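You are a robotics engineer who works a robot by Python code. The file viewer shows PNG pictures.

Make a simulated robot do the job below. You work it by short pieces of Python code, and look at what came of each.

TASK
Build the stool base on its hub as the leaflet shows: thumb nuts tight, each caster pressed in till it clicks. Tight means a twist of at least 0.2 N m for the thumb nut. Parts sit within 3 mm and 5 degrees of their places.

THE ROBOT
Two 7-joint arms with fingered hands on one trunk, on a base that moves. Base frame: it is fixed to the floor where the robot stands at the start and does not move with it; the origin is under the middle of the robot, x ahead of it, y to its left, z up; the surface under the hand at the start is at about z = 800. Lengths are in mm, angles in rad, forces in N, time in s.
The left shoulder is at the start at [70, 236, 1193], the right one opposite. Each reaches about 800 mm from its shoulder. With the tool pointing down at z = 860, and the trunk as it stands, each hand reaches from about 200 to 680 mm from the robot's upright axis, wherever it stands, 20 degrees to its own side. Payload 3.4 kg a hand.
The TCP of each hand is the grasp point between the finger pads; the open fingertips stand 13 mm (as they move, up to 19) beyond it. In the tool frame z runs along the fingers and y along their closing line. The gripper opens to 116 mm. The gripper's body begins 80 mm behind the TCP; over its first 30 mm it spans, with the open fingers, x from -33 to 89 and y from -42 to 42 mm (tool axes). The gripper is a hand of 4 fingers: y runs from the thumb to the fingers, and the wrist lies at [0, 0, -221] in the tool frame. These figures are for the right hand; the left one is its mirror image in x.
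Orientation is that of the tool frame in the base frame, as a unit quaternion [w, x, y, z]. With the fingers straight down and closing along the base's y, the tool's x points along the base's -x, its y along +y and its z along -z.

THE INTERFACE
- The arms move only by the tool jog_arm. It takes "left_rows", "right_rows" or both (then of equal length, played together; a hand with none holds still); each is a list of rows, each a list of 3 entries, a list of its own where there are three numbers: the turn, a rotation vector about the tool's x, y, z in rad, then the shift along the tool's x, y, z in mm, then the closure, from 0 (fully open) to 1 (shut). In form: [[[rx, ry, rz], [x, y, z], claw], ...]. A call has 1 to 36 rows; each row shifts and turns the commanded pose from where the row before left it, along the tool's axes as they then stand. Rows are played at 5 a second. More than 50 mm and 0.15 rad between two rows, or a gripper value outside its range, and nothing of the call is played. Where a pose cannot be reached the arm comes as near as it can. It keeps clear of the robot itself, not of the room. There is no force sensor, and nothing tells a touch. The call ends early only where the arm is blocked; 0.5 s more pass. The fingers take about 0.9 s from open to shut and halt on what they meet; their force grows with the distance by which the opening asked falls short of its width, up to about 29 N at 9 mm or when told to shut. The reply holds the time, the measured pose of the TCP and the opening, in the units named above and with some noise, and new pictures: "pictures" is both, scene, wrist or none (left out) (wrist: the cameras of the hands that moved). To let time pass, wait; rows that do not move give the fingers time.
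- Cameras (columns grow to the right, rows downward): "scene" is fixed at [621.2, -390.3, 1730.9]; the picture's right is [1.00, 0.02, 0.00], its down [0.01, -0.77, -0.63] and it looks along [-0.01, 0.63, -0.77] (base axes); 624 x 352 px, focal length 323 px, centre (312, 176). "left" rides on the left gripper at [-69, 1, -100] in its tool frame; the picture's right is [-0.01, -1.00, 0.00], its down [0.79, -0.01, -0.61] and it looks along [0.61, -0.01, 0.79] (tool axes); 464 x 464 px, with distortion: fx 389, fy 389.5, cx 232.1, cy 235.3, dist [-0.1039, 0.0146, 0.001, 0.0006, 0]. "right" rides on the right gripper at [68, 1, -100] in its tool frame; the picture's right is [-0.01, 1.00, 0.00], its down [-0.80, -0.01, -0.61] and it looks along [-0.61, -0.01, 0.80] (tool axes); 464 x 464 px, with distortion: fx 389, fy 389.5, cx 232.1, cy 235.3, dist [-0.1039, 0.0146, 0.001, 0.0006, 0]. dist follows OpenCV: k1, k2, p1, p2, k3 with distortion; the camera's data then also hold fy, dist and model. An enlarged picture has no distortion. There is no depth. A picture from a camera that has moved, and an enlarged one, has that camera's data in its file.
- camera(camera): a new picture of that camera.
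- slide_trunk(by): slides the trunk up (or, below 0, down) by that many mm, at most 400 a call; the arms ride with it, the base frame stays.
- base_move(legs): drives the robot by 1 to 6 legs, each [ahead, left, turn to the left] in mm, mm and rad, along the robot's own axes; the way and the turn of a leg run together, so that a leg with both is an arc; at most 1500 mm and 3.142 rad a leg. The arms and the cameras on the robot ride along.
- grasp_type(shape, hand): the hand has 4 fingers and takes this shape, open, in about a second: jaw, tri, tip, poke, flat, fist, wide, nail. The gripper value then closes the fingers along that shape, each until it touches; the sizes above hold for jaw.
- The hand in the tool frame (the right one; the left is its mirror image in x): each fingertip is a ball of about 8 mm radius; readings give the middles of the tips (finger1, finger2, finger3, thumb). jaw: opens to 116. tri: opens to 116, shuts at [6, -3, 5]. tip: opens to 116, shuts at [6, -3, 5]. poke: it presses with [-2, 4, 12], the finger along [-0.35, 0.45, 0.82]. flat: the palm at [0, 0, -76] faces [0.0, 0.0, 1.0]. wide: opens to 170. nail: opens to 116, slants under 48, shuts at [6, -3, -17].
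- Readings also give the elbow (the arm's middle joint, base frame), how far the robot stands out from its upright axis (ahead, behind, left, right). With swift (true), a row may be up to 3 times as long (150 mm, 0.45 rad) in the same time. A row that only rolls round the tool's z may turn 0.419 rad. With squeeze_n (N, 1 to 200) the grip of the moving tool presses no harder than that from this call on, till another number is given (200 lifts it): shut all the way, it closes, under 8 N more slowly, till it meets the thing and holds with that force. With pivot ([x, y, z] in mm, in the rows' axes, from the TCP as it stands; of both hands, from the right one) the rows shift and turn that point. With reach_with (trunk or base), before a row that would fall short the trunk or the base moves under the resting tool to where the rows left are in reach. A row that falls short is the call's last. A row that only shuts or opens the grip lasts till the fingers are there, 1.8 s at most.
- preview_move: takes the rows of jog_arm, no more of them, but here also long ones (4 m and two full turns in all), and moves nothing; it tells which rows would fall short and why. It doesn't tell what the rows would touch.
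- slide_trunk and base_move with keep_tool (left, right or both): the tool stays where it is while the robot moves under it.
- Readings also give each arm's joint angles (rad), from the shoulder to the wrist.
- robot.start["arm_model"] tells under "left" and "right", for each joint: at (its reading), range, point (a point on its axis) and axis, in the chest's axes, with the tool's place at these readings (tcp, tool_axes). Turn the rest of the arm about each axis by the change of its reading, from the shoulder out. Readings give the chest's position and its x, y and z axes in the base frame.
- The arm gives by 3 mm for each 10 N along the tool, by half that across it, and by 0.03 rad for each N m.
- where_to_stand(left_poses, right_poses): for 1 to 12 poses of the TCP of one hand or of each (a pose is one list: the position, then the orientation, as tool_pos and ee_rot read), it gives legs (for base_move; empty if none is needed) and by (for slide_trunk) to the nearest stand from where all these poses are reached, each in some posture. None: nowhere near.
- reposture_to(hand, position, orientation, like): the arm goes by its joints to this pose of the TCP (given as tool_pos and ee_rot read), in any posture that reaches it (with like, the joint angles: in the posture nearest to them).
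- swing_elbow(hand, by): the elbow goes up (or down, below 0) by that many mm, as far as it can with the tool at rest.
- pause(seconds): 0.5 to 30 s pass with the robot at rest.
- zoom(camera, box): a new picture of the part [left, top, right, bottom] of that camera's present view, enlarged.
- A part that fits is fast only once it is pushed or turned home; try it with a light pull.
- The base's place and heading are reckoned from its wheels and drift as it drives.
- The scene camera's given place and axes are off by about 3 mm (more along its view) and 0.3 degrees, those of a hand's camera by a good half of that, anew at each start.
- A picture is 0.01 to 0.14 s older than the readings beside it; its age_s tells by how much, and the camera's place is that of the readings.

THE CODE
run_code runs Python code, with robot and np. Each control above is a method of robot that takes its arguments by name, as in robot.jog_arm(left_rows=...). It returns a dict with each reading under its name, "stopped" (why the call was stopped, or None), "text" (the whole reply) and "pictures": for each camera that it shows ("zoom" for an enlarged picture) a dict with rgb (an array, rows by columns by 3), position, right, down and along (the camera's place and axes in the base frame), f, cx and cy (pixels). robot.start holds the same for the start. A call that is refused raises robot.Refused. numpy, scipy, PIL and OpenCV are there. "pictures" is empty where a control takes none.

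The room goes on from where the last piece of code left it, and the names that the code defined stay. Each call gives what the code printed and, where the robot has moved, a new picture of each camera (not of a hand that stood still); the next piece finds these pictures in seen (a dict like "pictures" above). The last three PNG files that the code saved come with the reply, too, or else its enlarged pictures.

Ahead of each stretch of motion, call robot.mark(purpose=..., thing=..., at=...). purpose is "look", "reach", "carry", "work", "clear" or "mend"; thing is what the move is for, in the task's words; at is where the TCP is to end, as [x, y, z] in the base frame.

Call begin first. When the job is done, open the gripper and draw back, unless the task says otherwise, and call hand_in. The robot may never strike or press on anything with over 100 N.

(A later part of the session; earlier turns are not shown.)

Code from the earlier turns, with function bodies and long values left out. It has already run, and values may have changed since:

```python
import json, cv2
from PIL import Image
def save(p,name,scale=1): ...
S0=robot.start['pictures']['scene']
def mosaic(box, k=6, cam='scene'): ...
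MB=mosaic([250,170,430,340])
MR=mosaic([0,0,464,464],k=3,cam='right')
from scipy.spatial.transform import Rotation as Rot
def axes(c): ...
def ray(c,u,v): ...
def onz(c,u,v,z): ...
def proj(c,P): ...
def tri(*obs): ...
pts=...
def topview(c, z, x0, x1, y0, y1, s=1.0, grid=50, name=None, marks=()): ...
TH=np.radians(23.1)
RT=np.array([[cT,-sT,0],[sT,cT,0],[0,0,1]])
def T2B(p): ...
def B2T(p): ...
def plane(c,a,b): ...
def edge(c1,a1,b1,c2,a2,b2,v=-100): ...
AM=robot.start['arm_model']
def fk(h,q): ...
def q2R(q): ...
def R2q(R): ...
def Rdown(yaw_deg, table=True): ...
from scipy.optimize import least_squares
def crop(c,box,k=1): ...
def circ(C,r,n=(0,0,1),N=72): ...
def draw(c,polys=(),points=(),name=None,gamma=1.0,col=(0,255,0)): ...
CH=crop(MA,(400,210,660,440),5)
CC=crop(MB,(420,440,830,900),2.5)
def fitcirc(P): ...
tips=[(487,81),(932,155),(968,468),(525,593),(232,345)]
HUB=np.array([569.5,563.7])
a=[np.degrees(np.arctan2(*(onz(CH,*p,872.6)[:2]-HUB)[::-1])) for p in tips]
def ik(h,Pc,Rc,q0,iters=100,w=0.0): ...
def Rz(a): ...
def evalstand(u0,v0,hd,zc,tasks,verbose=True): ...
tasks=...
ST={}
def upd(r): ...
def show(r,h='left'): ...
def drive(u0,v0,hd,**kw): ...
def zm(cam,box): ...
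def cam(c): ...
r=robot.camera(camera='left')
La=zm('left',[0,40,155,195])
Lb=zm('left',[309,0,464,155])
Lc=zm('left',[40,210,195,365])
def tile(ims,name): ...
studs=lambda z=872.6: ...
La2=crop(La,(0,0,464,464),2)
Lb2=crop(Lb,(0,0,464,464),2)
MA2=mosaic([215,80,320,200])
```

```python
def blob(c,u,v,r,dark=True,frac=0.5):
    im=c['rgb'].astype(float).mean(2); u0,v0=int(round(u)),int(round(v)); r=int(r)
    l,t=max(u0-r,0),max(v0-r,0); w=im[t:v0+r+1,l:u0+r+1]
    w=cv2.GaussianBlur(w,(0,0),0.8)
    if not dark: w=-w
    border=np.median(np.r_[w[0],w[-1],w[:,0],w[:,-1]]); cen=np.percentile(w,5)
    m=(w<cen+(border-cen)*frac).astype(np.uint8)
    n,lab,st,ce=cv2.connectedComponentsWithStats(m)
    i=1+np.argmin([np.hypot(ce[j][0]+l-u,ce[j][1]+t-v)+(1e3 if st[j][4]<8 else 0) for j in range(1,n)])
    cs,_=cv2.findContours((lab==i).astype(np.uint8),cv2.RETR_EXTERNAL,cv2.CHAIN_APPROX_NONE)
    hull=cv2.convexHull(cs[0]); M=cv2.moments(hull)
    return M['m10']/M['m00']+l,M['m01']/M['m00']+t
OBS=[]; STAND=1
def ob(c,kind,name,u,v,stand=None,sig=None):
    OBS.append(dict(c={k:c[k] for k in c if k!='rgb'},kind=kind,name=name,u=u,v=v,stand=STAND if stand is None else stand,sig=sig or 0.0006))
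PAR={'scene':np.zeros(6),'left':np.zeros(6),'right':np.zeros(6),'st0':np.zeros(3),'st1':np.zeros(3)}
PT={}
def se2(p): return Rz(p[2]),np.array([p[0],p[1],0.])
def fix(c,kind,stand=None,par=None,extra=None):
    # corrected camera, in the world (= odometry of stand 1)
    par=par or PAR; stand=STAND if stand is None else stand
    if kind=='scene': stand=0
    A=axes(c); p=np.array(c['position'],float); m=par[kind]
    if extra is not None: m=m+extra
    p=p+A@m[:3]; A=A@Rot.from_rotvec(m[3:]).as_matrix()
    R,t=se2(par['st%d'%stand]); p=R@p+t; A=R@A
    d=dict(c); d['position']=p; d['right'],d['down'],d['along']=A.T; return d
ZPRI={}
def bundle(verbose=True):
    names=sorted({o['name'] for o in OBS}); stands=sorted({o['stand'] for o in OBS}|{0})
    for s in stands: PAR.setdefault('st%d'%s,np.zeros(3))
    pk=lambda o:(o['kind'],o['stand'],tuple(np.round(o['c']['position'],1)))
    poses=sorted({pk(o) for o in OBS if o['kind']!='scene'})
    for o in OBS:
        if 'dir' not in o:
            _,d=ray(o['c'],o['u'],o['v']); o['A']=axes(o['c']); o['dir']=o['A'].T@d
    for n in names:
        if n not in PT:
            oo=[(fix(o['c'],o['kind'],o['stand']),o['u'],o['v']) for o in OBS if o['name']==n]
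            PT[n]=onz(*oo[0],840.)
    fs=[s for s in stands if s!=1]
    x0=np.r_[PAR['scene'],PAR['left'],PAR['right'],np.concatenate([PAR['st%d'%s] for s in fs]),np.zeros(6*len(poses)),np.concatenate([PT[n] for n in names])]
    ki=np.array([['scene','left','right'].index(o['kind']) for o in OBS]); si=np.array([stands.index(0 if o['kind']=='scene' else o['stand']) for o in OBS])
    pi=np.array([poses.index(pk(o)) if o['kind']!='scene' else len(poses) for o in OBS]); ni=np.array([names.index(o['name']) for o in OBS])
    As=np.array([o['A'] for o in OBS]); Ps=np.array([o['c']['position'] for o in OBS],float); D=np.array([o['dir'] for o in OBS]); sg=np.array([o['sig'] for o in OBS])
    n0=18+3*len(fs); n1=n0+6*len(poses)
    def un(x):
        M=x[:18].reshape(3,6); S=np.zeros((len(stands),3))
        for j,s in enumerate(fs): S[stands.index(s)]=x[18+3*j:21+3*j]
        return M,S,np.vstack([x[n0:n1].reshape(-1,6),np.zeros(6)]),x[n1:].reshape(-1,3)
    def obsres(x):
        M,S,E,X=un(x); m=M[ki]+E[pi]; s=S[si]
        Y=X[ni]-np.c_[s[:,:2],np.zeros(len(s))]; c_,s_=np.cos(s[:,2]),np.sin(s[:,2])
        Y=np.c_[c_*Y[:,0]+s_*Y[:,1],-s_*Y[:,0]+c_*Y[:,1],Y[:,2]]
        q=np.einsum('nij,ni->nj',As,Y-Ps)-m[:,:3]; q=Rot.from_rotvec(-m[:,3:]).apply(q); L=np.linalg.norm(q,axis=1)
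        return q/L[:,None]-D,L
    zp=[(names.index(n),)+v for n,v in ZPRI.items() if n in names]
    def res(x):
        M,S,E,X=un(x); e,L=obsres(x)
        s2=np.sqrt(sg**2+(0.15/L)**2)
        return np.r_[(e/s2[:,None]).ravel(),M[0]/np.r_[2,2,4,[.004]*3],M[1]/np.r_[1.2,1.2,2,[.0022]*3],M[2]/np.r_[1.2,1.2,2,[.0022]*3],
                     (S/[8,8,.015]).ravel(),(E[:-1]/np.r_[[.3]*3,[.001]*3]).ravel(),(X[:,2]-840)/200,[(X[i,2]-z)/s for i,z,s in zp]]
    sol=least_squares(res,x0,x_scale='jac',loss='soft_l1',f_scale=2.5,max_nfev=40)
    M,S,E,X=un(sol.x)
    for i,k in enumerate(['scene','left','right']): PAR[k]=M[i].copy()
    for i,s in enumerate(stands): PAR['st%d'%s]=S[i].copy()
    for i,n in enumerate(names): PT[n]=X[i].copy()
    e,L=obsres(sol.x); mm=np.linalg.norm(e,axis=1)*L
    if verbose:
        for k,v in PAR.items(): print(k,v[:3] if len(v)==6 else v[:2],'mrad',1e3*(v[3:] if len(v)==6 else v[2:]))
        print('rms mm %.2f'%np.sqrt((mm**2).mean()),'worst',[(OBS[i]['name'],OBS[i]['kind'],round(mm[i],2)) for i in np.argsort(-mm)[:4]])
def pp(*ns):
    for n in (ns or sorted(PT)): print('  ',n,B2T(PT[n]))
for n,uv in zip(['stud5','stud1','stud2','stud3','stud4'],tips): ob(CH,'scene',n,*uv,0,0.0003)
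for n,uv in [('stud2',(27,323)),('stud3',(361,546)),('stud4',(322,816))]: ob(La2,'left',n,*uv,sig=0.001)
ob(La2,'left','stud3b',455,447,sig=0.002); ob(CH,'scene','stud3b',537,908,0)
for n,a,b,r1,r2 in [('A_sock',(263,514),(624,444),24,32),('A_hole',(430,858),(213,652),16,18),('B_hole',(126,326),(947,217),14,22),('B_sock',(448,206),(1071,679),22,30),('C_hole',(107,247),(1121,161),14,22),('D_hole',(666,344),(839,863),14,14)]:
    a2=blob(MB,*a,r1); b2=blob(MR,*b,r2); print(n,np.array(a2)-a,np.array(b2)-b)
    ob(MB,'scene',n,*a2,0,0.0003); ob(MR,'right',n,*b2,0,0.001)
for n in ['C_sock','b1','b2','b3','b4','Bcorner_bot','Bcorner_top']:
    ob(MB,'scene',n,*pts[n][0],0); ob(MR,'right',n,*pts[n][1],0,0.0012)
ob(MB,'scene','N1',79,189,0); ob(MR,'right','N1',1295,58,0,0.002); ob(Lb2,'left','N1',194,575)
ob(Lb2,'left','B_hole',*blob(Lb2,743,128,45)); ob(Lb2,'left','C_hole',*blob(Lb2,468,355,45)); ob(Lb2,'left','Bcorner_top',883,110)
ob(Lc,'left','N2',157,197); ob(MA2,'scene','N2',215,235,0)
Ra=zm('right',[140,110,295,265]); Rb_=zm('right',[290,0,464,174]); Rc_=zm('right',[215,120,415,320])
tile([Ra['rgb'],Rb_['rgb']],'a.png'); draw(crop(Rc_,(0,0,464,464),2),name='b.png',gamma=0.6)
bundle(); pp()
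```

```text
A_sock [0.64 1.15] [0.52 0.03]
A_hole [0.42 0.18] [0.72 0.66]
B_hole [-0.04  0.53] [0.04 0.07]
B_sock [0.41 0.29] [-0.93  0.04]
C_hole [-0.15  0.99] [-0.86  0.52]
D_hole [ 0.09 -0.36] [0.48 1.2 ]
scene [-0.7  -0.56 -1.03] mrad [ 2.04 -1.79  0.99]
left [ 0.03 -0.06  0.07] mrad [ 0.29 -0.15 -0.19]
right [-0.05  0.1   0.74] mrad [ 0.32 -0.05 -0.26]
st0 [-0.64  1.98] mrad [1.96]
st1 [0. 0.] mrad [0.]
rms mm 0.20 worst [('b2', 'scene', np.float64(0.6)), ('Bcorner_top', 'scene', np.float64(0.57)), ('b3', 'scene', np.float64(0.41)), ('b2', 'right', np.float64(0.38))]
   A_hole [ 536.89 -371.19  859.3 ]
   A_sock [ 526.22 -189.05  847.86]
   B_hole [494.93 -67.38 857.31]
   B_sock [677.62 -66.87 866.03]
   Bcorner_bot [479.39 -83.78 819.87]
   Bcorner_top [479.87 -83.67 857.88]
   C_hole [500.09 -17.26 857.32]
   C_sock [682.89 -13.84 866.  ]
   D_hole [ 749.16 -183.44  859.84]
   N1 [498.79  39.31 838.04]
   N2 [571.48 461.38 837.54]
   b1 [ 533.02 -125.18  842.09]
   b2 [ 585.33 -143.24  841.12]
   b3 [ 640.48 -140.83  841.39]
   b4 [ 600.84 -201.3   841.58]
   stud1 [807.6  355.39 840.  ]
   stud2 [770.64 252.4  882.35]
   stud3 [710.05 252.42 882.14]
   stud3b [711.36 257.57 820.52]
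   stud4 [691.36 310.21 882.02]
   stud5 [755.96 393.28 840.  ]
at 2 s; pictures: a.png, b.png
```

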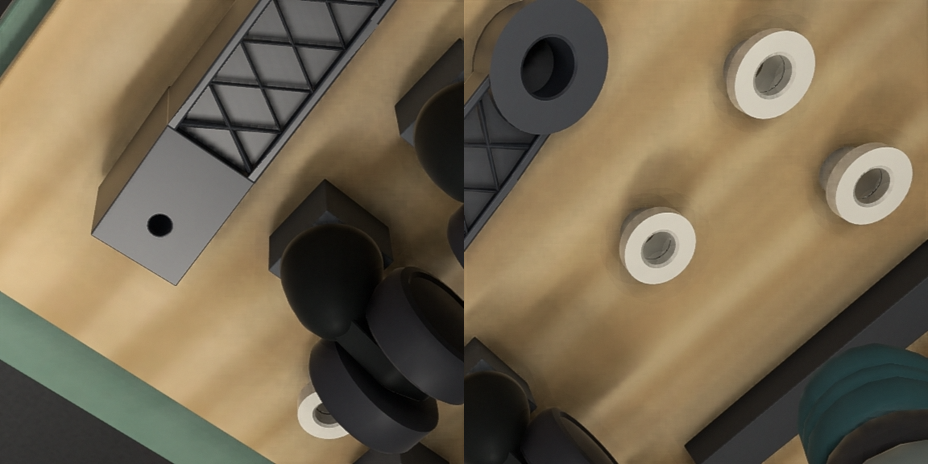

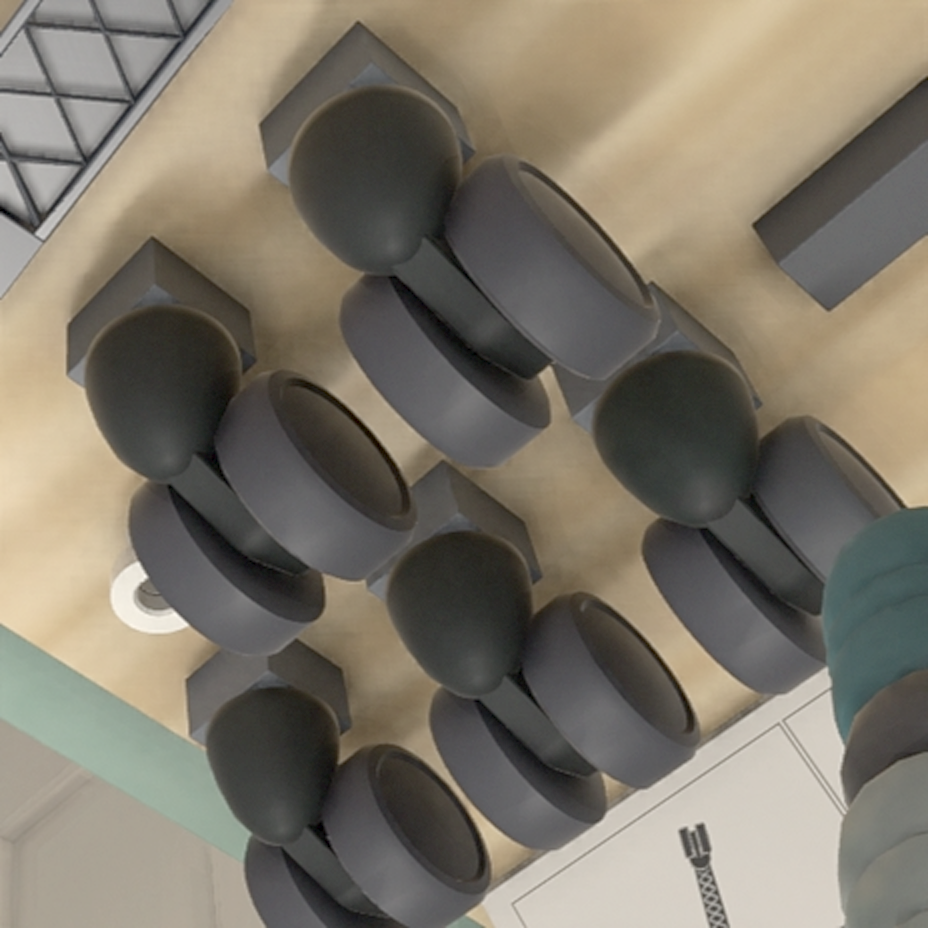

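```python
ob(Ra,'right','A_hole',*blob(Ra,160,225,20)); ob(Rb_,'right','A_sock',81.5,67,sig=0.001)
for n,uv in [('b1',(307,74)),('b2',(406,185)),('b4',(195,248))]: ob(Rb_,'right',n,*uv,sig=0.001)
Rc2=crop(Rc_,(0,0,464,464),2)
ob(Rc2,'right','bar_end',752,225,sig=0.001); ob(MB,'scene','bar_end',607,527,0); ob(MR,'right','bar_end',662,753,0,0.0012)
ob(Rc2,'right','bar_top',828,310,sig=0.001); ob(CC,'scene','bar_top',562,148,0)
ob(Rc2,'right','h1bot',260,124,sig=0.001); ob(CC,'scene','h1bot',103,671,0)
ob(Rc2,'right','h2bot',68,326,sig=0.001); ob(CC,'scene','h2bot',255,1016,0)
bundle(); pp()
```

```text
scene [-0.98 -0.2   1.01] mrad [ 3.74 -4.55 -1.83]
left [ 0.02 -0.74 -2.31] mrad [ 1.34 -1.85  3.67]
right [-0.1  -0.59 -0.74] mrad [ 0.27  3.1  -3.22]
st0 [1.39 5.96] mrad [-8.89]
st1 [0. 0.] mrad [0.]
rms mm 9.17 worst [('b2', 'right', np.float64(42.27)), ('b1', 'scene', np.float64(39.84)), ('b1', 'right', np.float64(36.56)), ('b1', 'right', np.float64(11.52))]
   A_hole [ 535.4  -371.81  860.62]
   A_sock [ 525.47 -190.21  849.57]
   B_hole [495.79 -68.68 859.04]
   B_sock [677.75 -69.5  868.01]
   Bcorner_bot [480.12 -84.93 821.97]
   Bcorner_top [480.7  -84.89 859.66]
   C_hole [501.27 -18.65 859.03]
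   C_sock [683.36 -16.69 868.08]
   D_hole [ 748.27 -186.17  861.65]
   N1 [500.35  37.87 839.83]
   N2 [575.54 456.89 840.93]
   b1 [ 570.59 -140.66  842.42]
   b2 [ 588.02 -145.44  843.49]
   b3 [ 640.26 -142.91  843.34]
   b4 [ 599.6  -202.52  842.55]
   bar_end [ 686.95 -247.86  818.16]
   bar_top [ 707.27 -247.4   833.33]
   h1bot [ 581.5  -303.56  817.28]
   h2bot [ 581.72 -371.57  817.77]
   stud1 [811.48 353.53 840.  ]
   stud2 [773.38 250.02 882.91]
   stud3 [712.63 249.91 883.28]
   stud3b [713.88 254.68 822.23]
   stud4 [694.16 307.   883.98]
   stud5 [760.12 391.83 840.  ]
at 2 s; pictures: none, as the robot has not moved
```

```python
for o in OBS:
    if o['kind']=='right' and o['stand']==1:
        if o['name']=='b2': o['name']='b3'
        elif o['name']=='b1': o['name']='b2'
bundle(); pp()
```

```text
scene [-0.66 -0.58 -3.13] mrad [ 2.29 -1.36  1.22]
left [ 0.4  -0.23 -0.1 ] mrad [ 0.65  0.67 -0.34]
right [ 0.42 -0.14  0.51] mrad [1.16 0.42 0.47]
st0 [-0.88 -1.52] mrad [2.92]
st1 [0. 0.] mrad [0.]
rms mm 0.20 worst [('Bcorner_top', 'scene', np.float64(0.58)), ('b2', 'right', np.float64(0.52)), ('b2', 'scene', np.float64(0.47)), ('A_hole', 'right', np.float64(0.46))]
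   A_hole [ 536.1  -373.88  857.1 ]
   A_sock [ 525.09 -191.21  846.01]
   B_hole [493.76 -68.79 855.16]
   B_sock [677.2  -68.3  864.23]
   Bcorner_bot [478.11 -85.3  817.59]
   Bcorner_top [478.62 -85.19 855.74]
   C_hole [498.93 -18.37 855.14]
   C_sock [682.49 -15.   864.22]
   D_hole [ 749.09 -185.33  857.97]
   N1 [497.59  38.51 835.76]
   N2 [570.42 462.76 835.13]
   b1 [ 532.01 -126.94  840.08]
   b2 [ 584.47 -145.14  839.08]
   b3 [ 639.87 -142.67  839.33]
   b4 [ 600.3  -203.28  839.7 ]
   bar_end [ 687.89 -248.71  815.46]
   bar_top [ 707.03 -248.9   833.76]
   h1bot [ 582.36 -305.    814.52]
   h2bot [ 582.65 -373.5   814.48]
   stud1 [806.7  353.81 840.  ]
   stud2 [770.87 253.29 879.69]
   stud3 [709.91 253.26 879.49]
   stud3b [711.18 258.23 817.78]
   stud4 [691.08 311.34 879.4 ]
   stud5 [754.93 391.75 840.  ]
at 2 s; pictures: none, as the robot has not moved
```

```python
CLAW={'left':0.,'right':0.}
def Rof(s): return Rdown(s[3])@Rot.from_euler('XY',[s[4],s[5]],degrees=True).as_matrix()
def w2o():
    R,t=se2(PAR['st%d'%STAND]); return R.T,-R.T@t
def toolpose(h='left'):
    R,t=se2(PAR['st%d'%STAND]); return R@np.array(ST[h+'_tool_pos'])+t,R@q2R(ST[h+'_ee_rot'])
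YAW={'left':130.,'right':130.}
def state(h='left'):
    P,R=toolpose(h); M=Rdown(0).T@R; e=Rot.from_matrix(M).as_euler('ZXY',degrees=True)
    yaw=-e[0]; yaw+=360*np.round((YAW[h]-yaw)/360)
    return np.r_[B2T(P),yaw,e[1],e[2],CLAW[h]]
def W(base=None,**k):
    s=np.array(state() if base is None else base,float)
    for n,v in k.items():
        if n[0]=='d': s['u v z yaw tx ty c'.split().index(n[1:])]+=v
        else: s['u v z yaw tx ty c'.split().index(n)]=v
    return s
def path(s0,wps,vmax=40,rmax=0.14,rollmax=0.3,blend=40,vend=None,nmin=1,acc=14):
    S=np.array([s0]+list(wps),float)
    def cost(a,b):
        d=b-a; tilt=np.radians(np.hypot(d[4],d[5])); yw=abs(np.radians(d[3]))
        return max(np.linalg.norm(d[:3])/vmax, np.hypot(yw,tilt)/(rollmax if PURE else rmax), abs(d[6])/0.2,1e-6)
    PURE=np.abs(S[:,4:6]).max()<0.8 and rollmax>rmax
    pts=[S[0]]
    for i in range(1,len(S)-1):
        la=np.linalg.norm((S[i]-S[i-1])[:3])+1e-9; lb=np.linalg.norm((S[i+1]-S[i])[:3])+1e-9
        a=S[i]+(S[i-1]-S[i])*min(0.5,blend/la); b=S[i]+(S[i+1]-S[i])*min(0.5,blend/lb)
        for t in np.linspace(0,1,12): pts.append((1-t)**2*a+2*t*(1-t)*S[i]+t*t*b)
    pts.append(S[-1]); pts=np.array(pts)
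    L=np.r_[0,np.cumsum([cost(a,b) for a,b in zip(pts[:-1],pts[1:])])]
    a=min(acc/vmax,1.0)  # speed gain per row, in units of the top speed
    n=max(nmin,int(np.ceil(L[-1])))
    while True:
        k=np.arange(n); v=np.minimum(1,np.minimum((k+1)*a,(n-k)*a))
        if v.sum()>=L[-1]: break
        n+=1
    s=np.cumsum(v)/v.sum()*L[-1]
    return np.array([S[0]]+[[np.interp(x,L,pts[:,j]) for j in range(7)] for x in s]),PURE
def rows_of(Q,pure=False):
    rows=[]; R0=Rof(Q[0])
    for a,b in zip(Q[:-1],Q[1:]):
        rv=Rot.from_matrix(R0.T@Rof(b)).as_rotvec()
        if pure and np.linalg.norm(rv)>0.148: rv=np.array([0,0,rv[2]])
        dp=R0.T@T2B(b[:3]-a[:3]); R0=R0@Rot.from_rotvec(rv).as_matrix()
        rows.append([[float(x) for x in rv],[float(x) for x in dp],float(np.clip(b[6],0,1))])
    return rows
def plan(wps,h='left',**kw):
    Q,pure=path(state(h),wps,**kw); return rows_of(Q,pure),Q
def play(rows,h='left',yaw=None,other=None,quiet=False,**kw):
    for i in range(0,len(rows),36):
        a={h+'_rows':rows[i:i+36]}
        if other: a['right_rows']=other[i:i+36]
        r=upd(robot.jog_arm(pictures='none',**a,**kw))
        if r['stopped'] or 'short' in r['text']: print('!!',r['text']); break
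    CLAW[h]=rows[-1][2]
    if yaw is not None: YAW[h]=yaw
    if not quiet: print('t',ST['t'],'rows',len(rows),'state',state(h),'grip',ST[h+'_grip_width'],'\n   q',np.array(ST[h+'_joint angles']),'elbowT',B2T(ST[h+'_elbow']),'chest',ST['chest position'][2])
    return r
def check(rows,h='left'):
    t=robot.preview_move(**{h+'_rows':rows[:36]})['text']; ok='every row is in reach' in t
    if not ok: print('PREVIEW',t)
    return ok
def go(wps,h='left',jog={},**kw):
    if np.ndim(wps)==1: wps=[wps]
    rows,Q=plan(wps,h,**kw)
    if not check(rows,h): raise RuntimeError('out of reach')
    return play(rows,h,Q[-1][3],**jog)
def mark(p,t,s): 
    R,tt=w2o(); robot.mark(purpose=p,thing=t,at=[float(x) for x in R@T2B(s[:3])+tt])
def op(w): return 1-w/116.
print(state(),state('right'))
pre=np.array([589,-68.6,915,180.2,0,0,op(40)])
rl,Ql=plan([W(pre,z=1000),pre],blend=80)
rr,Qr=plan([W(state('right'),u=205,v=-330,z=1010,tx=0,ty=0)],'right',nmin=len(rl))
rl,Ql=plan([W(pre,z=1000),pre],blend=80,nmin=len(rr))
print(len(rl),len(rr),robot.preview_move(left_rows=rl,right_rows=rr)['text'])
mark('reach','leg',W(pre,z=850))
r=play(rl,yaw=180,other=rr); print(state('right'),ST['right_joint angles'],ST['left_fingertips'])
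```

```text
[ 625.     72.61 1151.9   130.41    0.14    0.09    0.  ] [ 488.43 -257.26 1088.5   130.3     0.11   -0.03    0.  ]
10 10 every row is in reach
left fingertips at the last pose, as now bent (base frame): [[560.0, 237.0, 911.0], [525.0, 222.0, 910.0], [577.0, 101.0, 910.0], [612.0, 116.0, 910.0]]
right fingertips at the last pose, as now bent (base frame): [[330.0, -156.0, 1005.0], [364.0, -173.0, 1005.0], [305.0, -292.0, 1005.0], [271.0, -275.0, 1005.0]]
t 5.8 rows 10 state [589.5  -66.95 915.   180.22  -0.09  -0.14   0.66] grip 39.9 
   q [-0.76  2.34  0.42  2.15 -1.32  0.9   0.24] elbowT [ 615.92  175.96 1319.4 ] chest 1193.7
[ 206.3  -331.96 1009.2   130.3     0.11   -0.03    0.  ] [1.595, 1.208, -1.452, 2.353, -1.464, 1.665, 2.723] [[-18.9, 28.4, 5.4], [20.0, 28.2, 5.2], [18.8, -28.9, 3.9], [-18.9, -27.4, 3.7]]
at 6 s; pictures: scene, right, left
```

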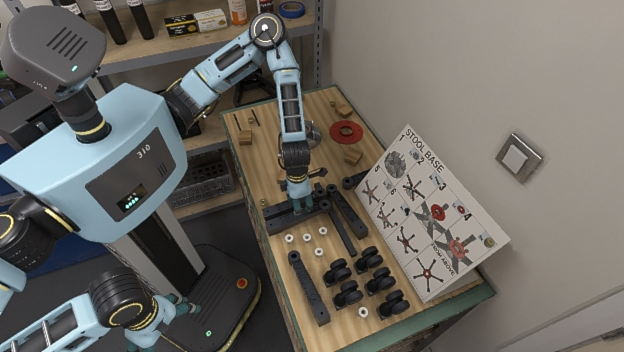

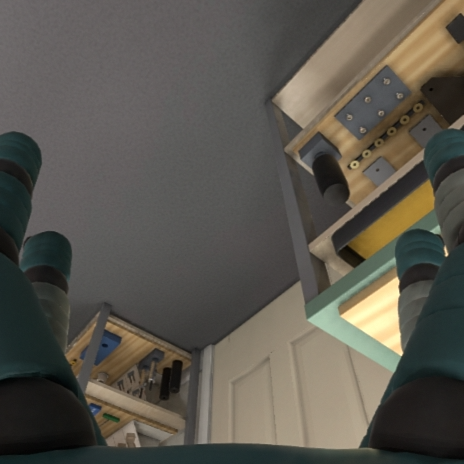

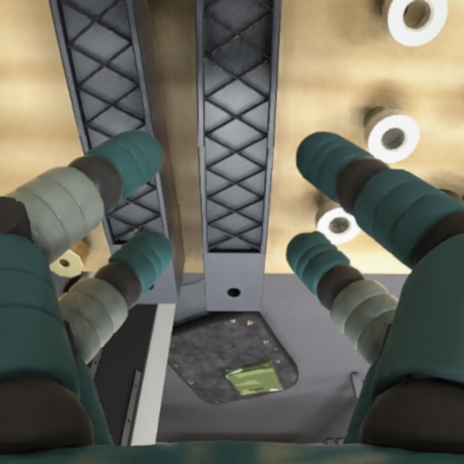

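```python
def hz(box=(0,0,464,464),k=2):
    c=zm('left',box); return crop(c,(0,0,464,464),k) if k!=1 else c
def sz(P,w=104,k=1.5):
    u,v=proj(fix(S0,'scene'),P); h=w*352/624
    l=float(np.clip(u-w/2,0,624-w)); t=float(np.clip(v-h/2,0,352-h))
    c=zm('scene',[l,t,l+w,t+h]); return crop(c,(0,0,624,352),k) if k!=1 else c
def totool(c,corr=True):
    P,R=toolpose(); c=fix(c,'left') if corr else c; d=dict(c); d['position']=R.T@(c['position']-P); d['right'],d['down'],d['along']=(R.T@axes(c)).T; return d
def onplane(c,u,v,ax,val):
    o,d=ray(c,u,v); return o+d*(val-o[ax])/d[ax]
Ln=seen['left']; Lt=totool(Ln); print(Lt['position'],axes(Lt))
for nm,uv in [('tip',(138,157)),('dip',(95,178)),('pip',(10,218)),('rtip',(321,156)),('rdip',(362,182)),('rpip',(450,230))]: print(nm,onplane(Lt,*uv,0,-19))
for nm,uv in [('tip',(151,251)),('dip',(116,283)),('rtip',(306,252)),('rdip',(340,287))]: print(nm,onplane(Lt,*uv,0,19))
Z1=hz((116,90,348,322)); Z1f=fix(Z1,'left')
draw(Z1f,points=[PT[n] for n in ('B_hole','b1','b2','Bcorner_top')],name='a.png',gamma=0.8)
Z2=hz((290,0,464,260)); draw(fix(Z2,'left'),points=[PT[n] for n in ('b3','b1','b2')],name='b.png')
Z3=sz(toolpose()[0]+[0,0,10],k=2); draw(fix(Z3,'scene'),points=[toolpose()[0]+toolpose()[1]@np.array(p) for p in ST['left_fingertips']],name='c.png')
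```

```text
[ -69.76    0.29 -101.87] [[-0.01  0.79  0.61]
 [-1.   -0.01 -0.01]
 [ 0.   -0.61  0.8 ]]
tip [-19.    27.66   2.34]
dip [-19.    36.92 -10.33]
pip [-19.    52.13 -29.29]
rtip [-19.   -26.68   4.05]
rdip [-19.   -34.96 -11.32]
rpip [-19.   -49.96 -32.65]
tip [19.   28.56  4.83]
dip [ 19.    37.38 -11.62]
rtip [ 19.   -26.95   4.96]
rdip [ 19.   -35.45 -12.66]
at 6 s; pictures: a.png, b.png, c.png
```

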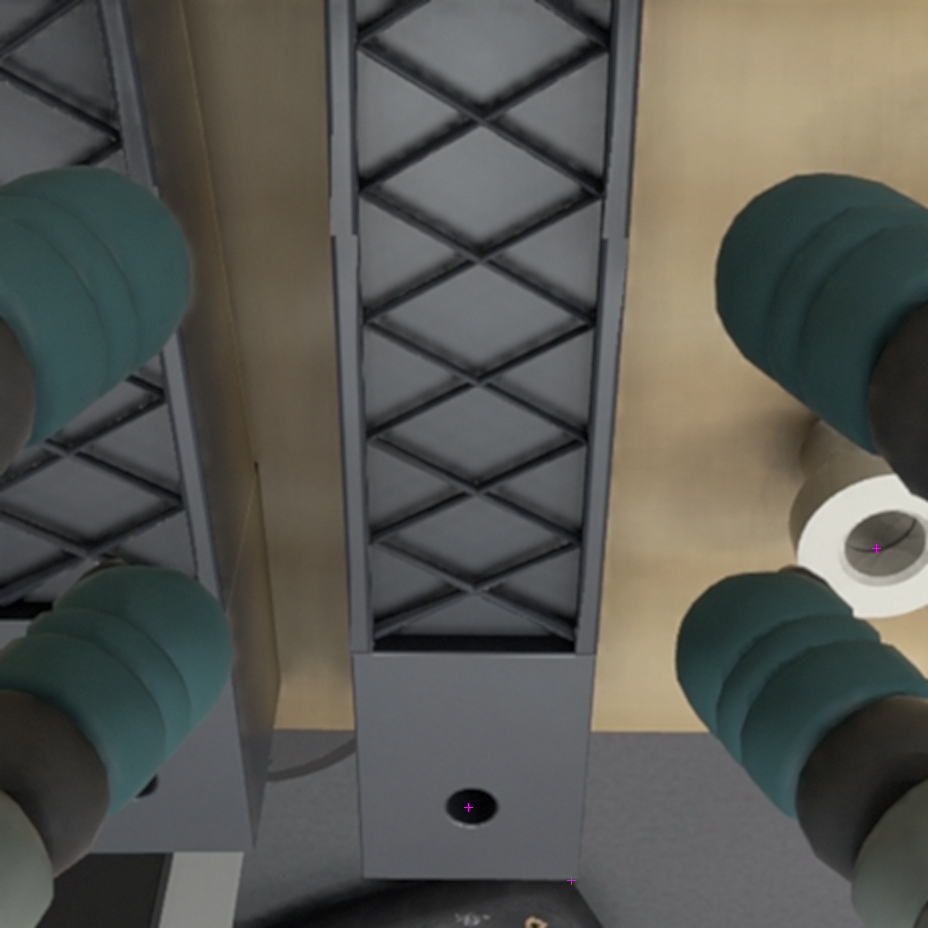

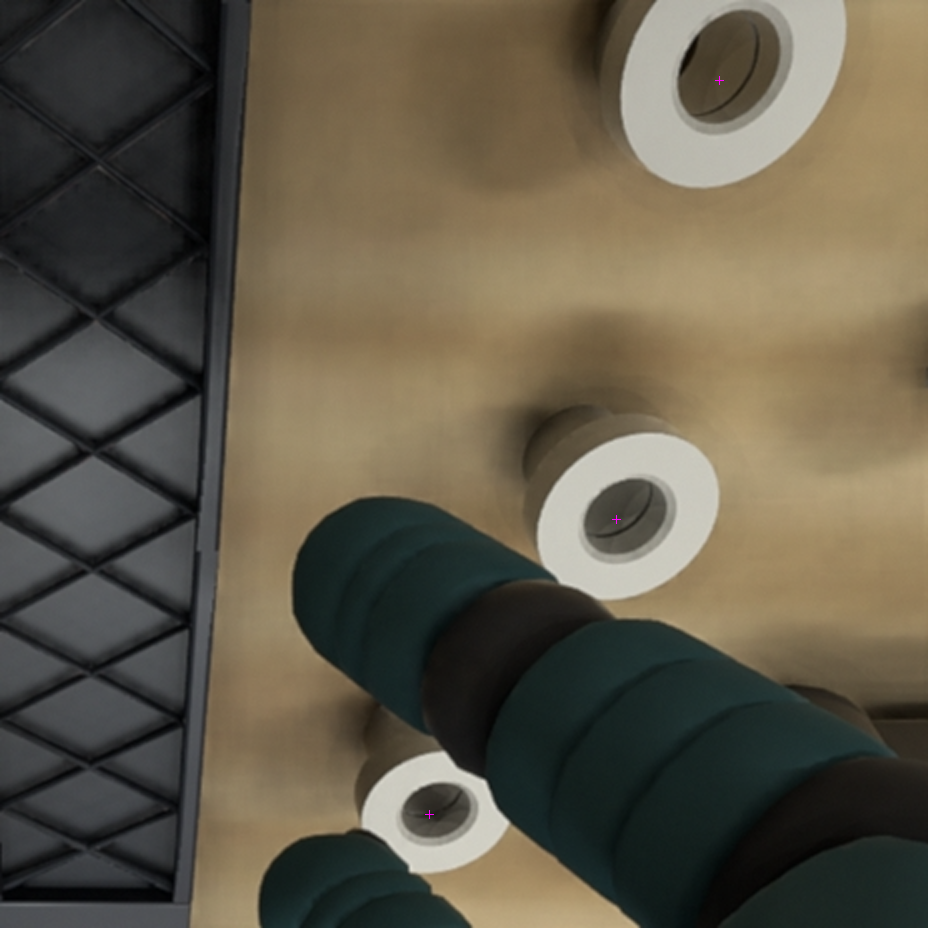

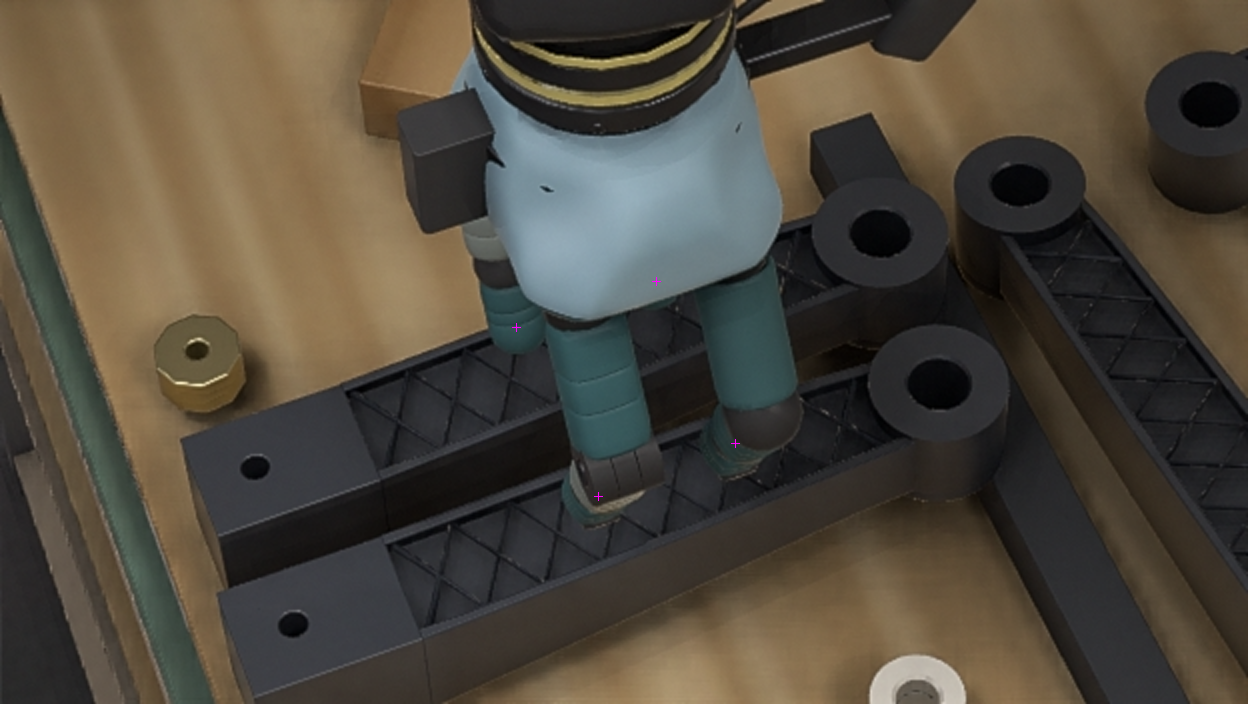

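```python
ob(Z1,'left','B_hole',472,806.5); ob(Z1,'left','Bcorner_top',579,880)
for n,uv in [('b3',(735,65)),('b2',(629,516)),('b1',(436,810))]: ob(Z2,'left',n,*uv)
ob(Z3,'scene','B_sock',938,383,sig=0.0003); ob(Z3,'scene','C_sock',880,233,sig=0.0003)
ob(Z1,'left','Br2L',353,653); ob(Z1,'left','Br2R',595,655); ob(Z3,'scene','Br2L',383,538); ob(Z3,'scene','Br2R',422,637); ob(MR,'right','Br2R',922,328,0,0.001); ob(MR,'right','Br2L',1027,287,0,0.001)
ob(Z1,'left','Cr2R',226,620); ob(Z3,'scene','Cr2R',380,481); ob(Lb2,'left','Cr2R',444,148)
bundle(); pp()
Z1f=fix(Z1,'left')
for nm,uv,z in [('L',(331,235),857),('R',(628,238),857),('L',(325,0),858.5),('R',(643,0),858.5),('L',(342,450),856),('R',(611,450),856),('C',(128,0),858.5),('C',(183,340),856.5)]:
    print(nm,B2T(onz(Z1f,*uv,z)))
Z3f=fix(Z3,'scene'); print('beam top end',B2T(onplane(dict(Z3f,position=B2T(Z3f['position']),right=B2T(Z3f['right']),down=B2T(Z3f['down']),along=B2T(Z3f['along'])),905,437,1,-82.3))@RT.T)
print(state())
```

```text
scene [-0.73 -1.49 -2.47] mrad [ 2.14 -0.59  0.79]
left [-0.39 -0.74  0.4 ] mrad [ 1.5   0.57 -0.36]
right [1.04 0.42 0.7 ] mrad [0.31 0.71 0.89]
st0 [-0.51 -1.92] mrad [3.09]
st1 [0. 0.] mrad [0.]
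rms mm 0.25 worst [('Br2L', 'scene', np.float64(0.83)), ('Bcorner_top', 'scene', np.float64(0.65)), ('b3', 'scene', np.float64(0.63)), ('b2', 'right', np.float64(0.51))]
   A_hole [ 537.29 -373.82  857.73]
   A_sock [ 526.31 -191.3   846.58]
   B_hole [495.06 -68.56 855.14]
   B_sock [678.29 -68.39 865.02]
   Bcorner_bot [479.38 -85.44 818.07]
   Bcorner_top [479.91 -85.22 855.84]
   Br2L [525.06 -51.52 855.53]
   Br2R [524.84 -84.87 855.14]
   C_hole [500.22 -18.36 855.25]
   C_sock [683.72 -15.28 864.47]
   Cr2R [530.04 -34.41 854.82]
   D_hole [ 750.13 -185.42  858.73]
   N1 [498.9   38.44 835.93]
   N2 [571.63 461.32 835.57]
   b1 [ 533.46 -126.86  839.88]
   b2 [ 585.72 -145.32  839.63]
   b3 [ 641.56 -142.79  839.32]
   b4 [ 601.48 -203.37  840.33]
   bar_end [ 689.02 -248.79  816.23]
   bar_top [ 708.09 -248.99  834.63]
   h1bot [ 583.56 -305.03  815.26]
   h2bot [ 583.84 -373.47  815.22]
   stud1 [807.95 353.93 840.  ]
   stud2 [771.25 251.71 881.47]
   stud3 [710.58 251.81 881.07]
   stud3b [711.94 256.93 819.28]
   stud4 [691.76 309.44 881.17]
   stud5 [756.17 391.81 840.  ]
L [587.22 -51.27 857.  ]
R [587.33 -84.62 857.  ]
L [613.28 -51.82 858.5 ]
R [613.73 -83.95 858.5 ]
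L [558.21 -51.4  856.  ]
R [558.7  -84.82 856.  ]
C [613.01 -31.9  858.5 ]
C [573.5  -33.25 856.5 ]
beam top end [662.57 -82.3  867.46]
[589.5  -66.95 915.   180.22  -0.09  -0.14   0.66]
at 6 s; pictures: none, as the robot has not moved
```

```python
def grip(c,h='left',**kw):
    return play([[[0,0,0],[0,0,0],float(c)]],h,**kw)
g=np.array([589,-69.5,864,180.1,0,0,op(38)])
go([W(g,z=885),g,W(g,z=851,dv=-6)],vmax=14,blend=5)
Za=hz()
grip(1.0)
print(ST['left_fingertips'])
Zb=hz(); tile([Za['rgb'],Zb['rgb']],'a.png')
save(sz(toolpose()[0],k=2),'b.png')
```

```text
t 7.3 rows 5 state [589.19 -77.36 851.5  180.22  -0.29   0.29   0.67] grip 39.2 
   q [-0.99  2.42  0.45  2.05 -1.44  0.77  0.32] elbowT [ 627.04  136.53 1289.7 ] chest 1193.3
t 8.6 rows 1 state [589.04 -77.19 851.   180.08   0.07   0.25   1.  ] grip 29.1 
   q [-0.99  2.42  0.45  2.05 -1.44  0.77  0.32] elbowT [ 630.3   136.78 1289.7 ] chest 1193.2
[[-19.1, 20.9, 3.7], [18.6, 22.3, 4.1], [19.1, -21.3, 3.5], [-18.9, -19.6, 3.1]]
at 9 s; pictures: scene, left, a.png, b.png
```

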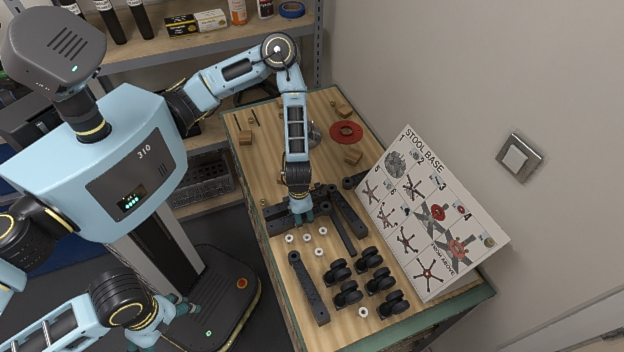

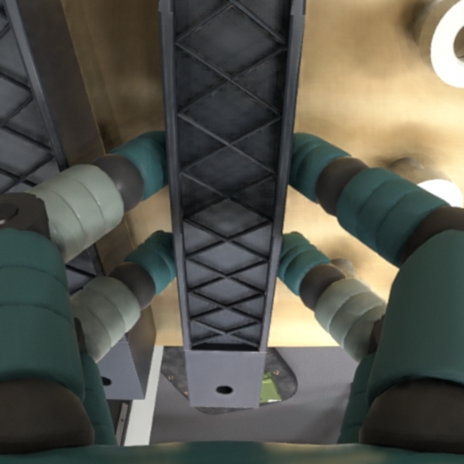

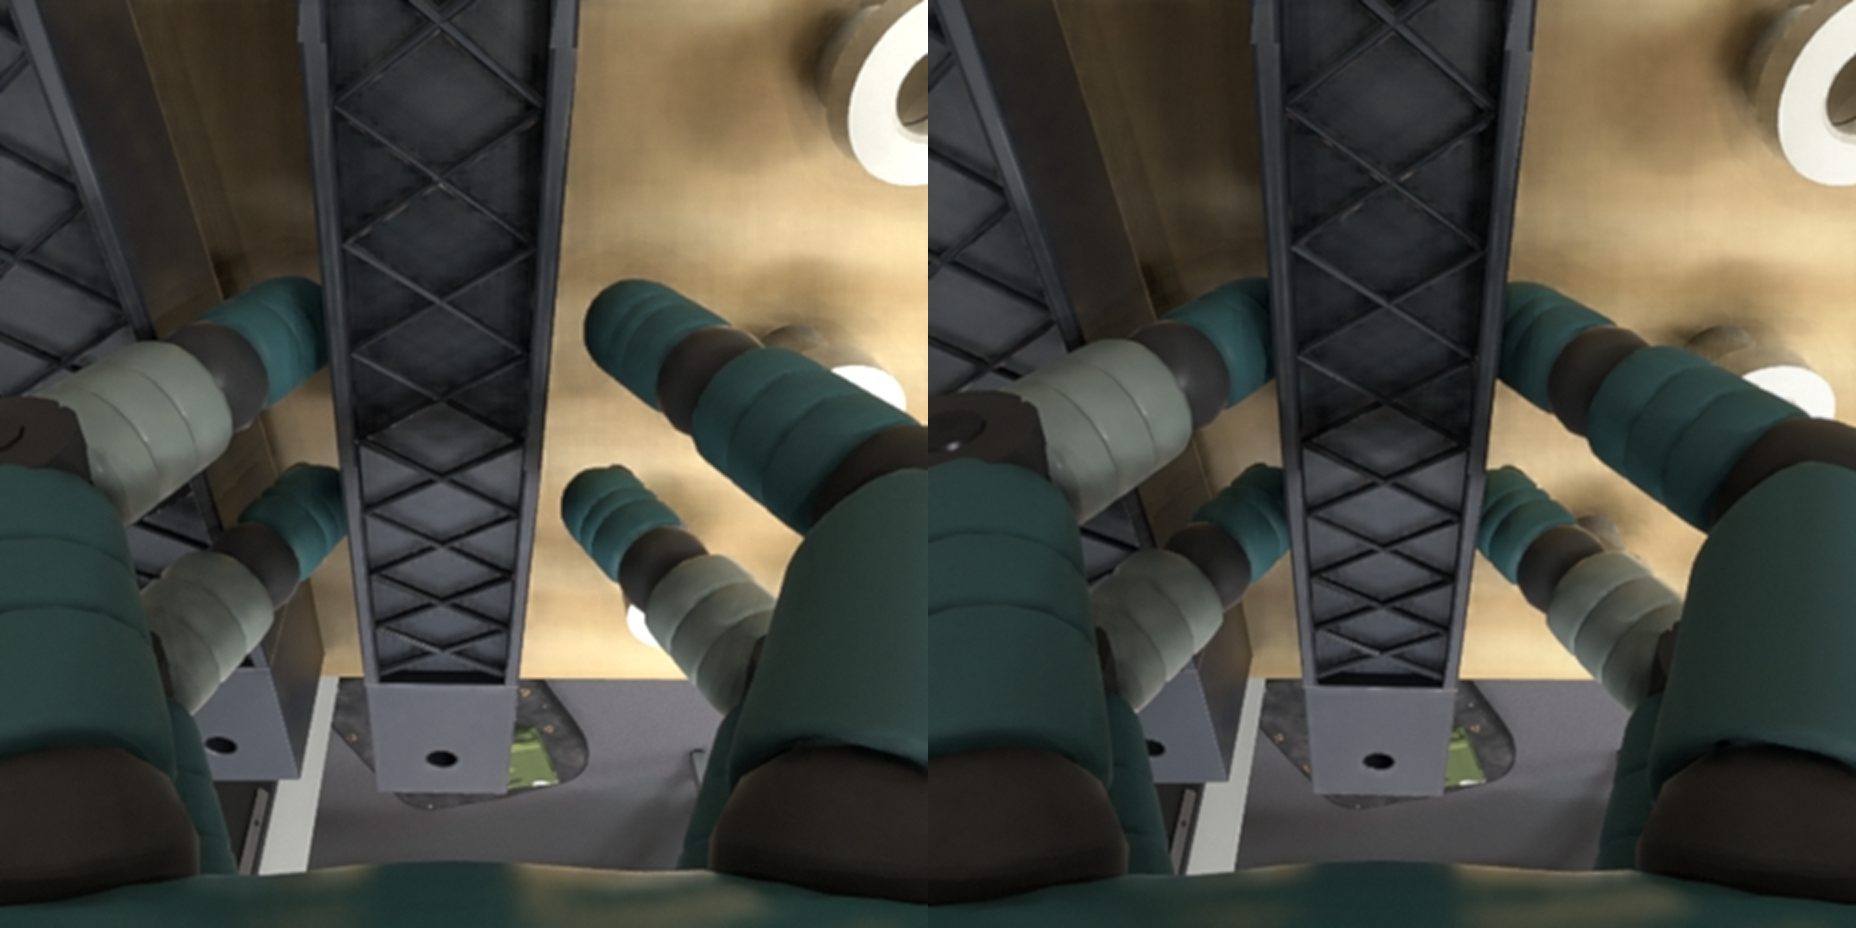

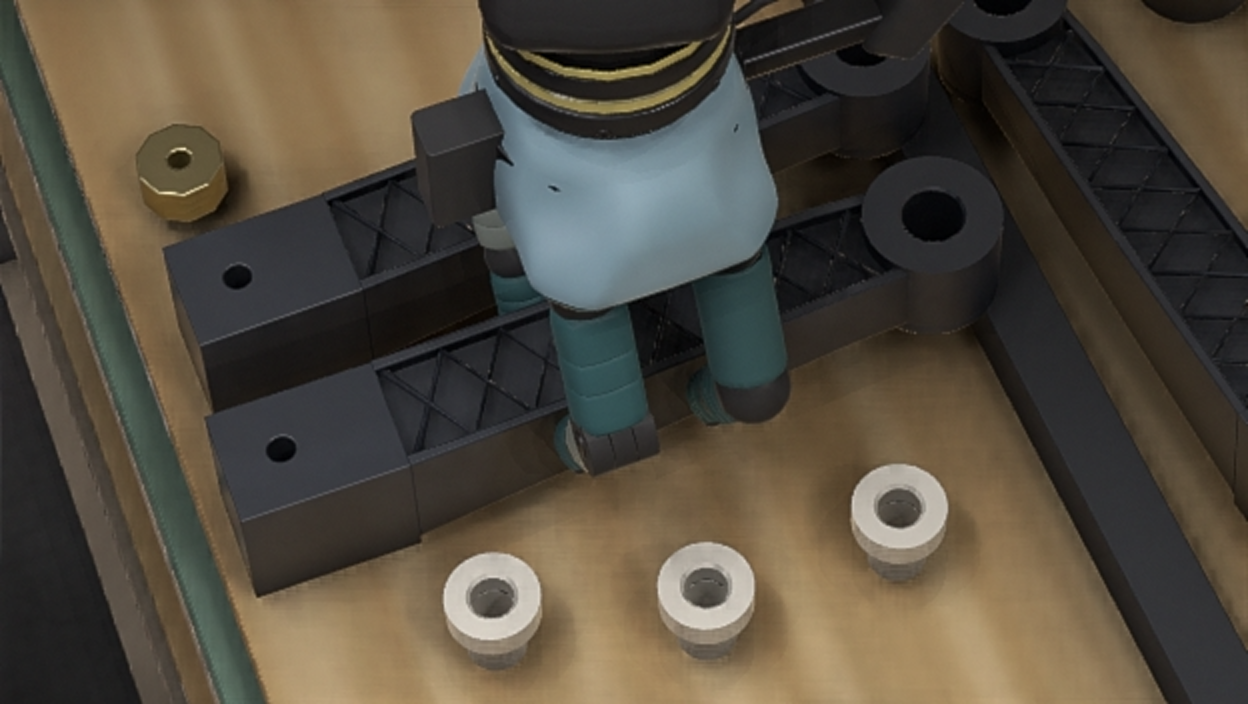

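```python
def hubfit():
    oo=[(fix(o['c'],o['kind'],o['stand']),o['u'],o['v'],int(o['name'][4]),o['kind']) for o in OBS if o['name'] in ['stud%d'%i for i in range(1,6)]]
    def sp(x,k):
        a=np.radians(x[3]-72*(k-1)); return T2B([x[0]+x[4]*np.cos(a),x[1]+x[4]*np.sin(a),x[2]])
    def res(x):
        out=[]
        for c,u,v,k,kind in oo:
            o,d=ray(c,u,v); w=sp(x,k)-o; out+=list(w-d*(w@d))
        return out
    s=least_squares(res,[741,295,881,18,52]); print('hub',s.x,'rms',np.sqrt(np.mean(np.square(s.fun))*3)); return s.x
HB=hubfit()
def slotang(k): return HB[3]-72*(k-1)
def radial(k,R,z,side=0):
    a=np.radians(slotang(k)); return np.array([HB[0]+R*np.cos(a)-side*np.sin(a),HB[1]+R*np.sin(a)+side*np.cos(a),z])
def intool(P):
    p,R=toolpose(); return R.T@(np.array(P)-p)
Zh=hz((174,330,290,446)); Zs=sz(toolpose()[0],k=2)
uh=blob(Zh,*proj(fix(Zh,'left'),onz(fix(seen['left'],'left'),224,390,855)),70); us=blob(Zs,281,448,26); uk=blob(Zs,933,214,48)
H,e=tri((fix(Zh,'left'),*uh),(fix(Zs,'scene'),*us)); print('hole',B2T(H),e,intool(H))
K=onz(fix(Zs,'scene'),*uk,865.0); print('sock',B2T(K),intool(K),np.linalg.norm(K-H))
LEG=dict(h=intool(H),k=intool(K))
def legpose(k,zhole,LEG,yawnear,dR=0,side=0):
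    # tool state that puts the held leg's hole over stud k, level and radial
    x=LEG['k']-LEG['h']; x/=np.linalg.norm(x); 
    up=np.array(LEG.get('up',[0,0,-1.])); y=np.cross(up,x); y/=np.linalg.norm(y); Bt=np.array([x,y,np.cross(x,y)]).T
    a=np.radians(slotang(k)); xw=T2B([183.4*np.cos(a),183.4*np.sin(a),9.8]); xw/=np.linalg.norm(xw); yw=np.cross([0,0,1],xw); yw/=np.linalg.norm(yw)
    R=np.array([xw,yw,np.cross(xw,yw)]).T@Bt.T
    P=T2B(radial(k,HB[4]+dR,zhole,side))-R@LEG['h']
    e=Rot.from_matrix(Rdown(0).T@R).as_euler('ZXY',degrees=True); yaw=-e[0]; yaw+=360*np.round((yawnear-yaw)/360)
    return np.r_[B2T(P),yaw,e[1],e[2],CLAW['left']]
t=legpose(2,HB[2]+39+12,LEG,126,dR=20); print(t)
s=state()
mark('carry','leg',legpose(2,861,LEG,126))
go([W(s,z=t[2]+10),W(t,dz=10)],blend=45)
Zh=hz(); save(Zh,'a.png'); save(sz(T2B(radial(2,80,890)),k=2),'b.png')
```

```text
hub [741.   294.2  880.77  18.19  51.73] rms 0.19788457494443867
hole [495.05 -73.83 855.55] 0.05020938974869921 [94.01  3.5  -4.15]
sock [678.58 -76.46 865.  ] [-89.48   0.59 -14.39] 183.79645469246097
[837.26 159.22 927.4  127.09  -0.     0.13   1.  ]
t 12.2 rows 13 state [838.23 161.15 938.3  127.58  -0.16   0.28   1.  ] grip 29.2 
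   q [ 0.1   1.76 -0.4   1.49 -1.36  1.3  -1.78] elbowT [ 590.3   332.03 1235.9 ] chest 1194.4
at 12 s; pictures: scene, left, a.png, b.png
```

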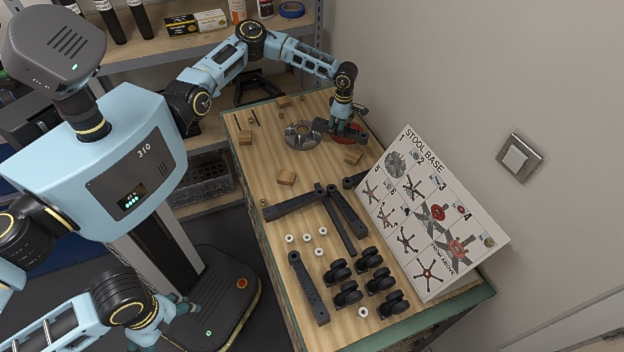

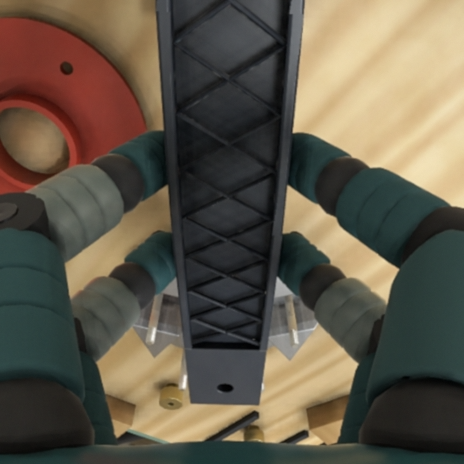

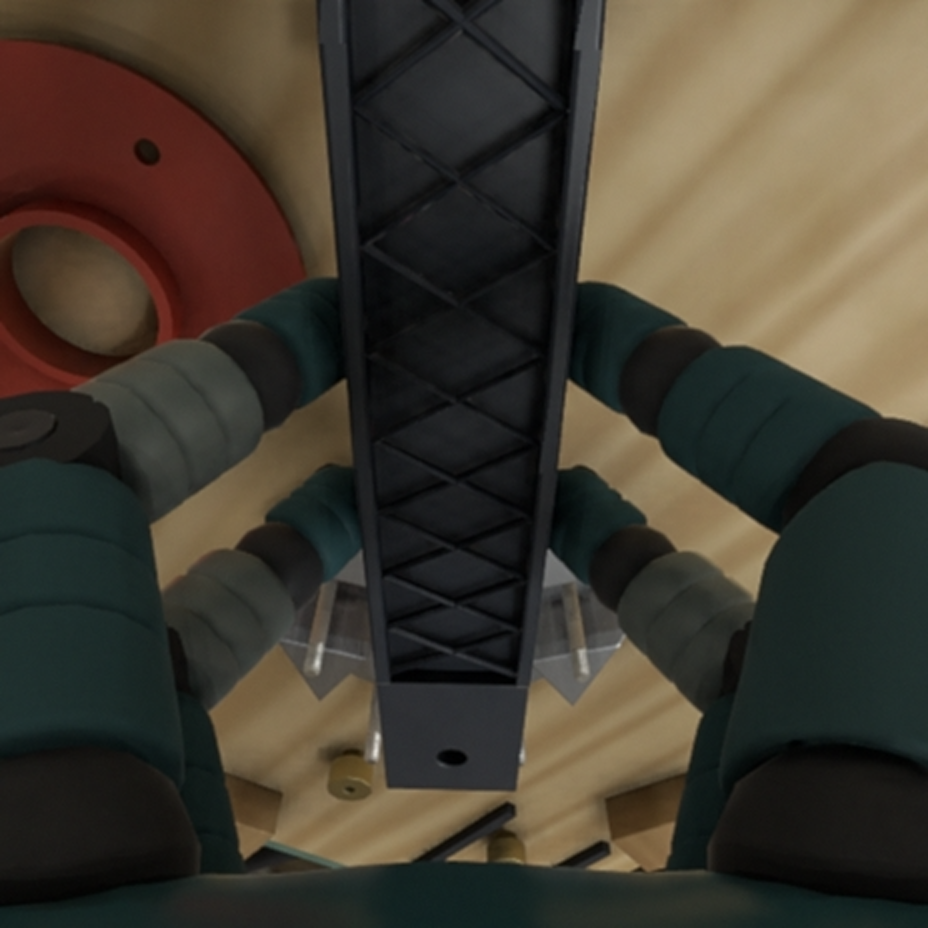

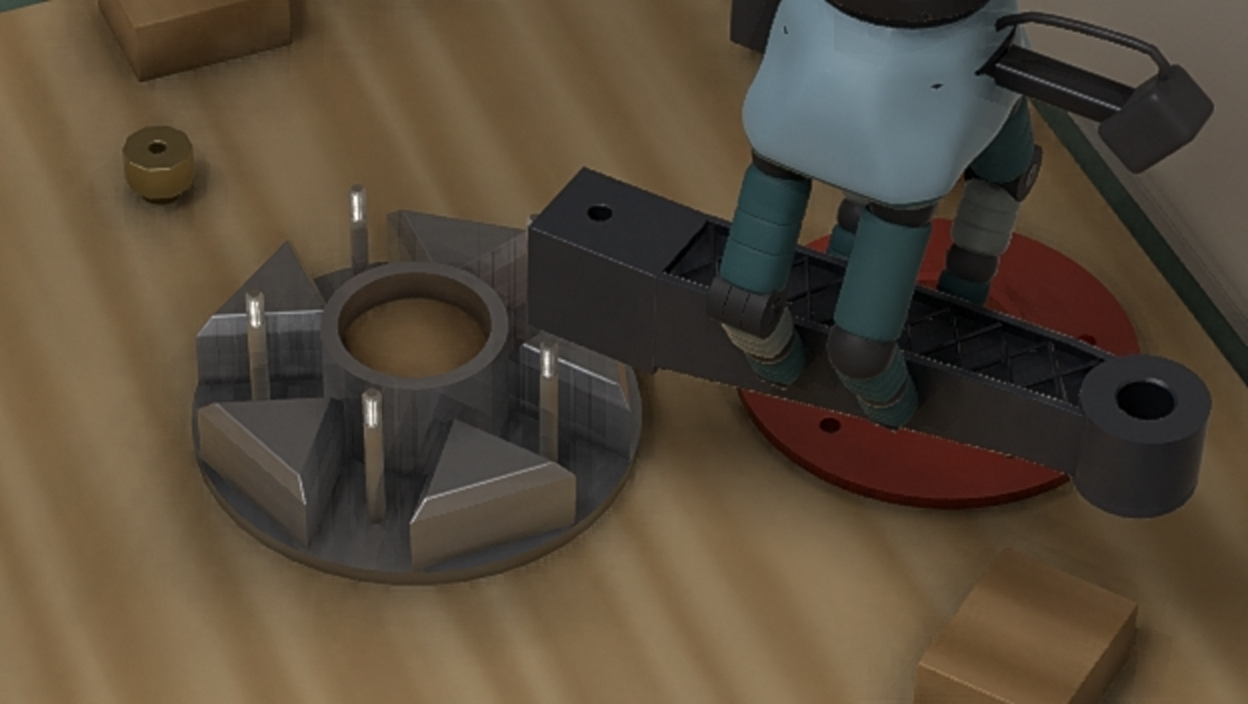

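```python
Zh=hz((140,280,310,450)); Zs=sz(T2B(radial(2,80,890)),k=2)
stp=lambda k,z=None:T2B(radial(k,HB[4],HB[2] if z is None else z))
draw(fix(Zh,'left'),points=[stp(k) for k in range(1,6)],name='a.png')
Zp=hz((0,0,160,200)); save(Zp,'b.png')
```

```text
at 12 s; pictures: a.png, b.png
```

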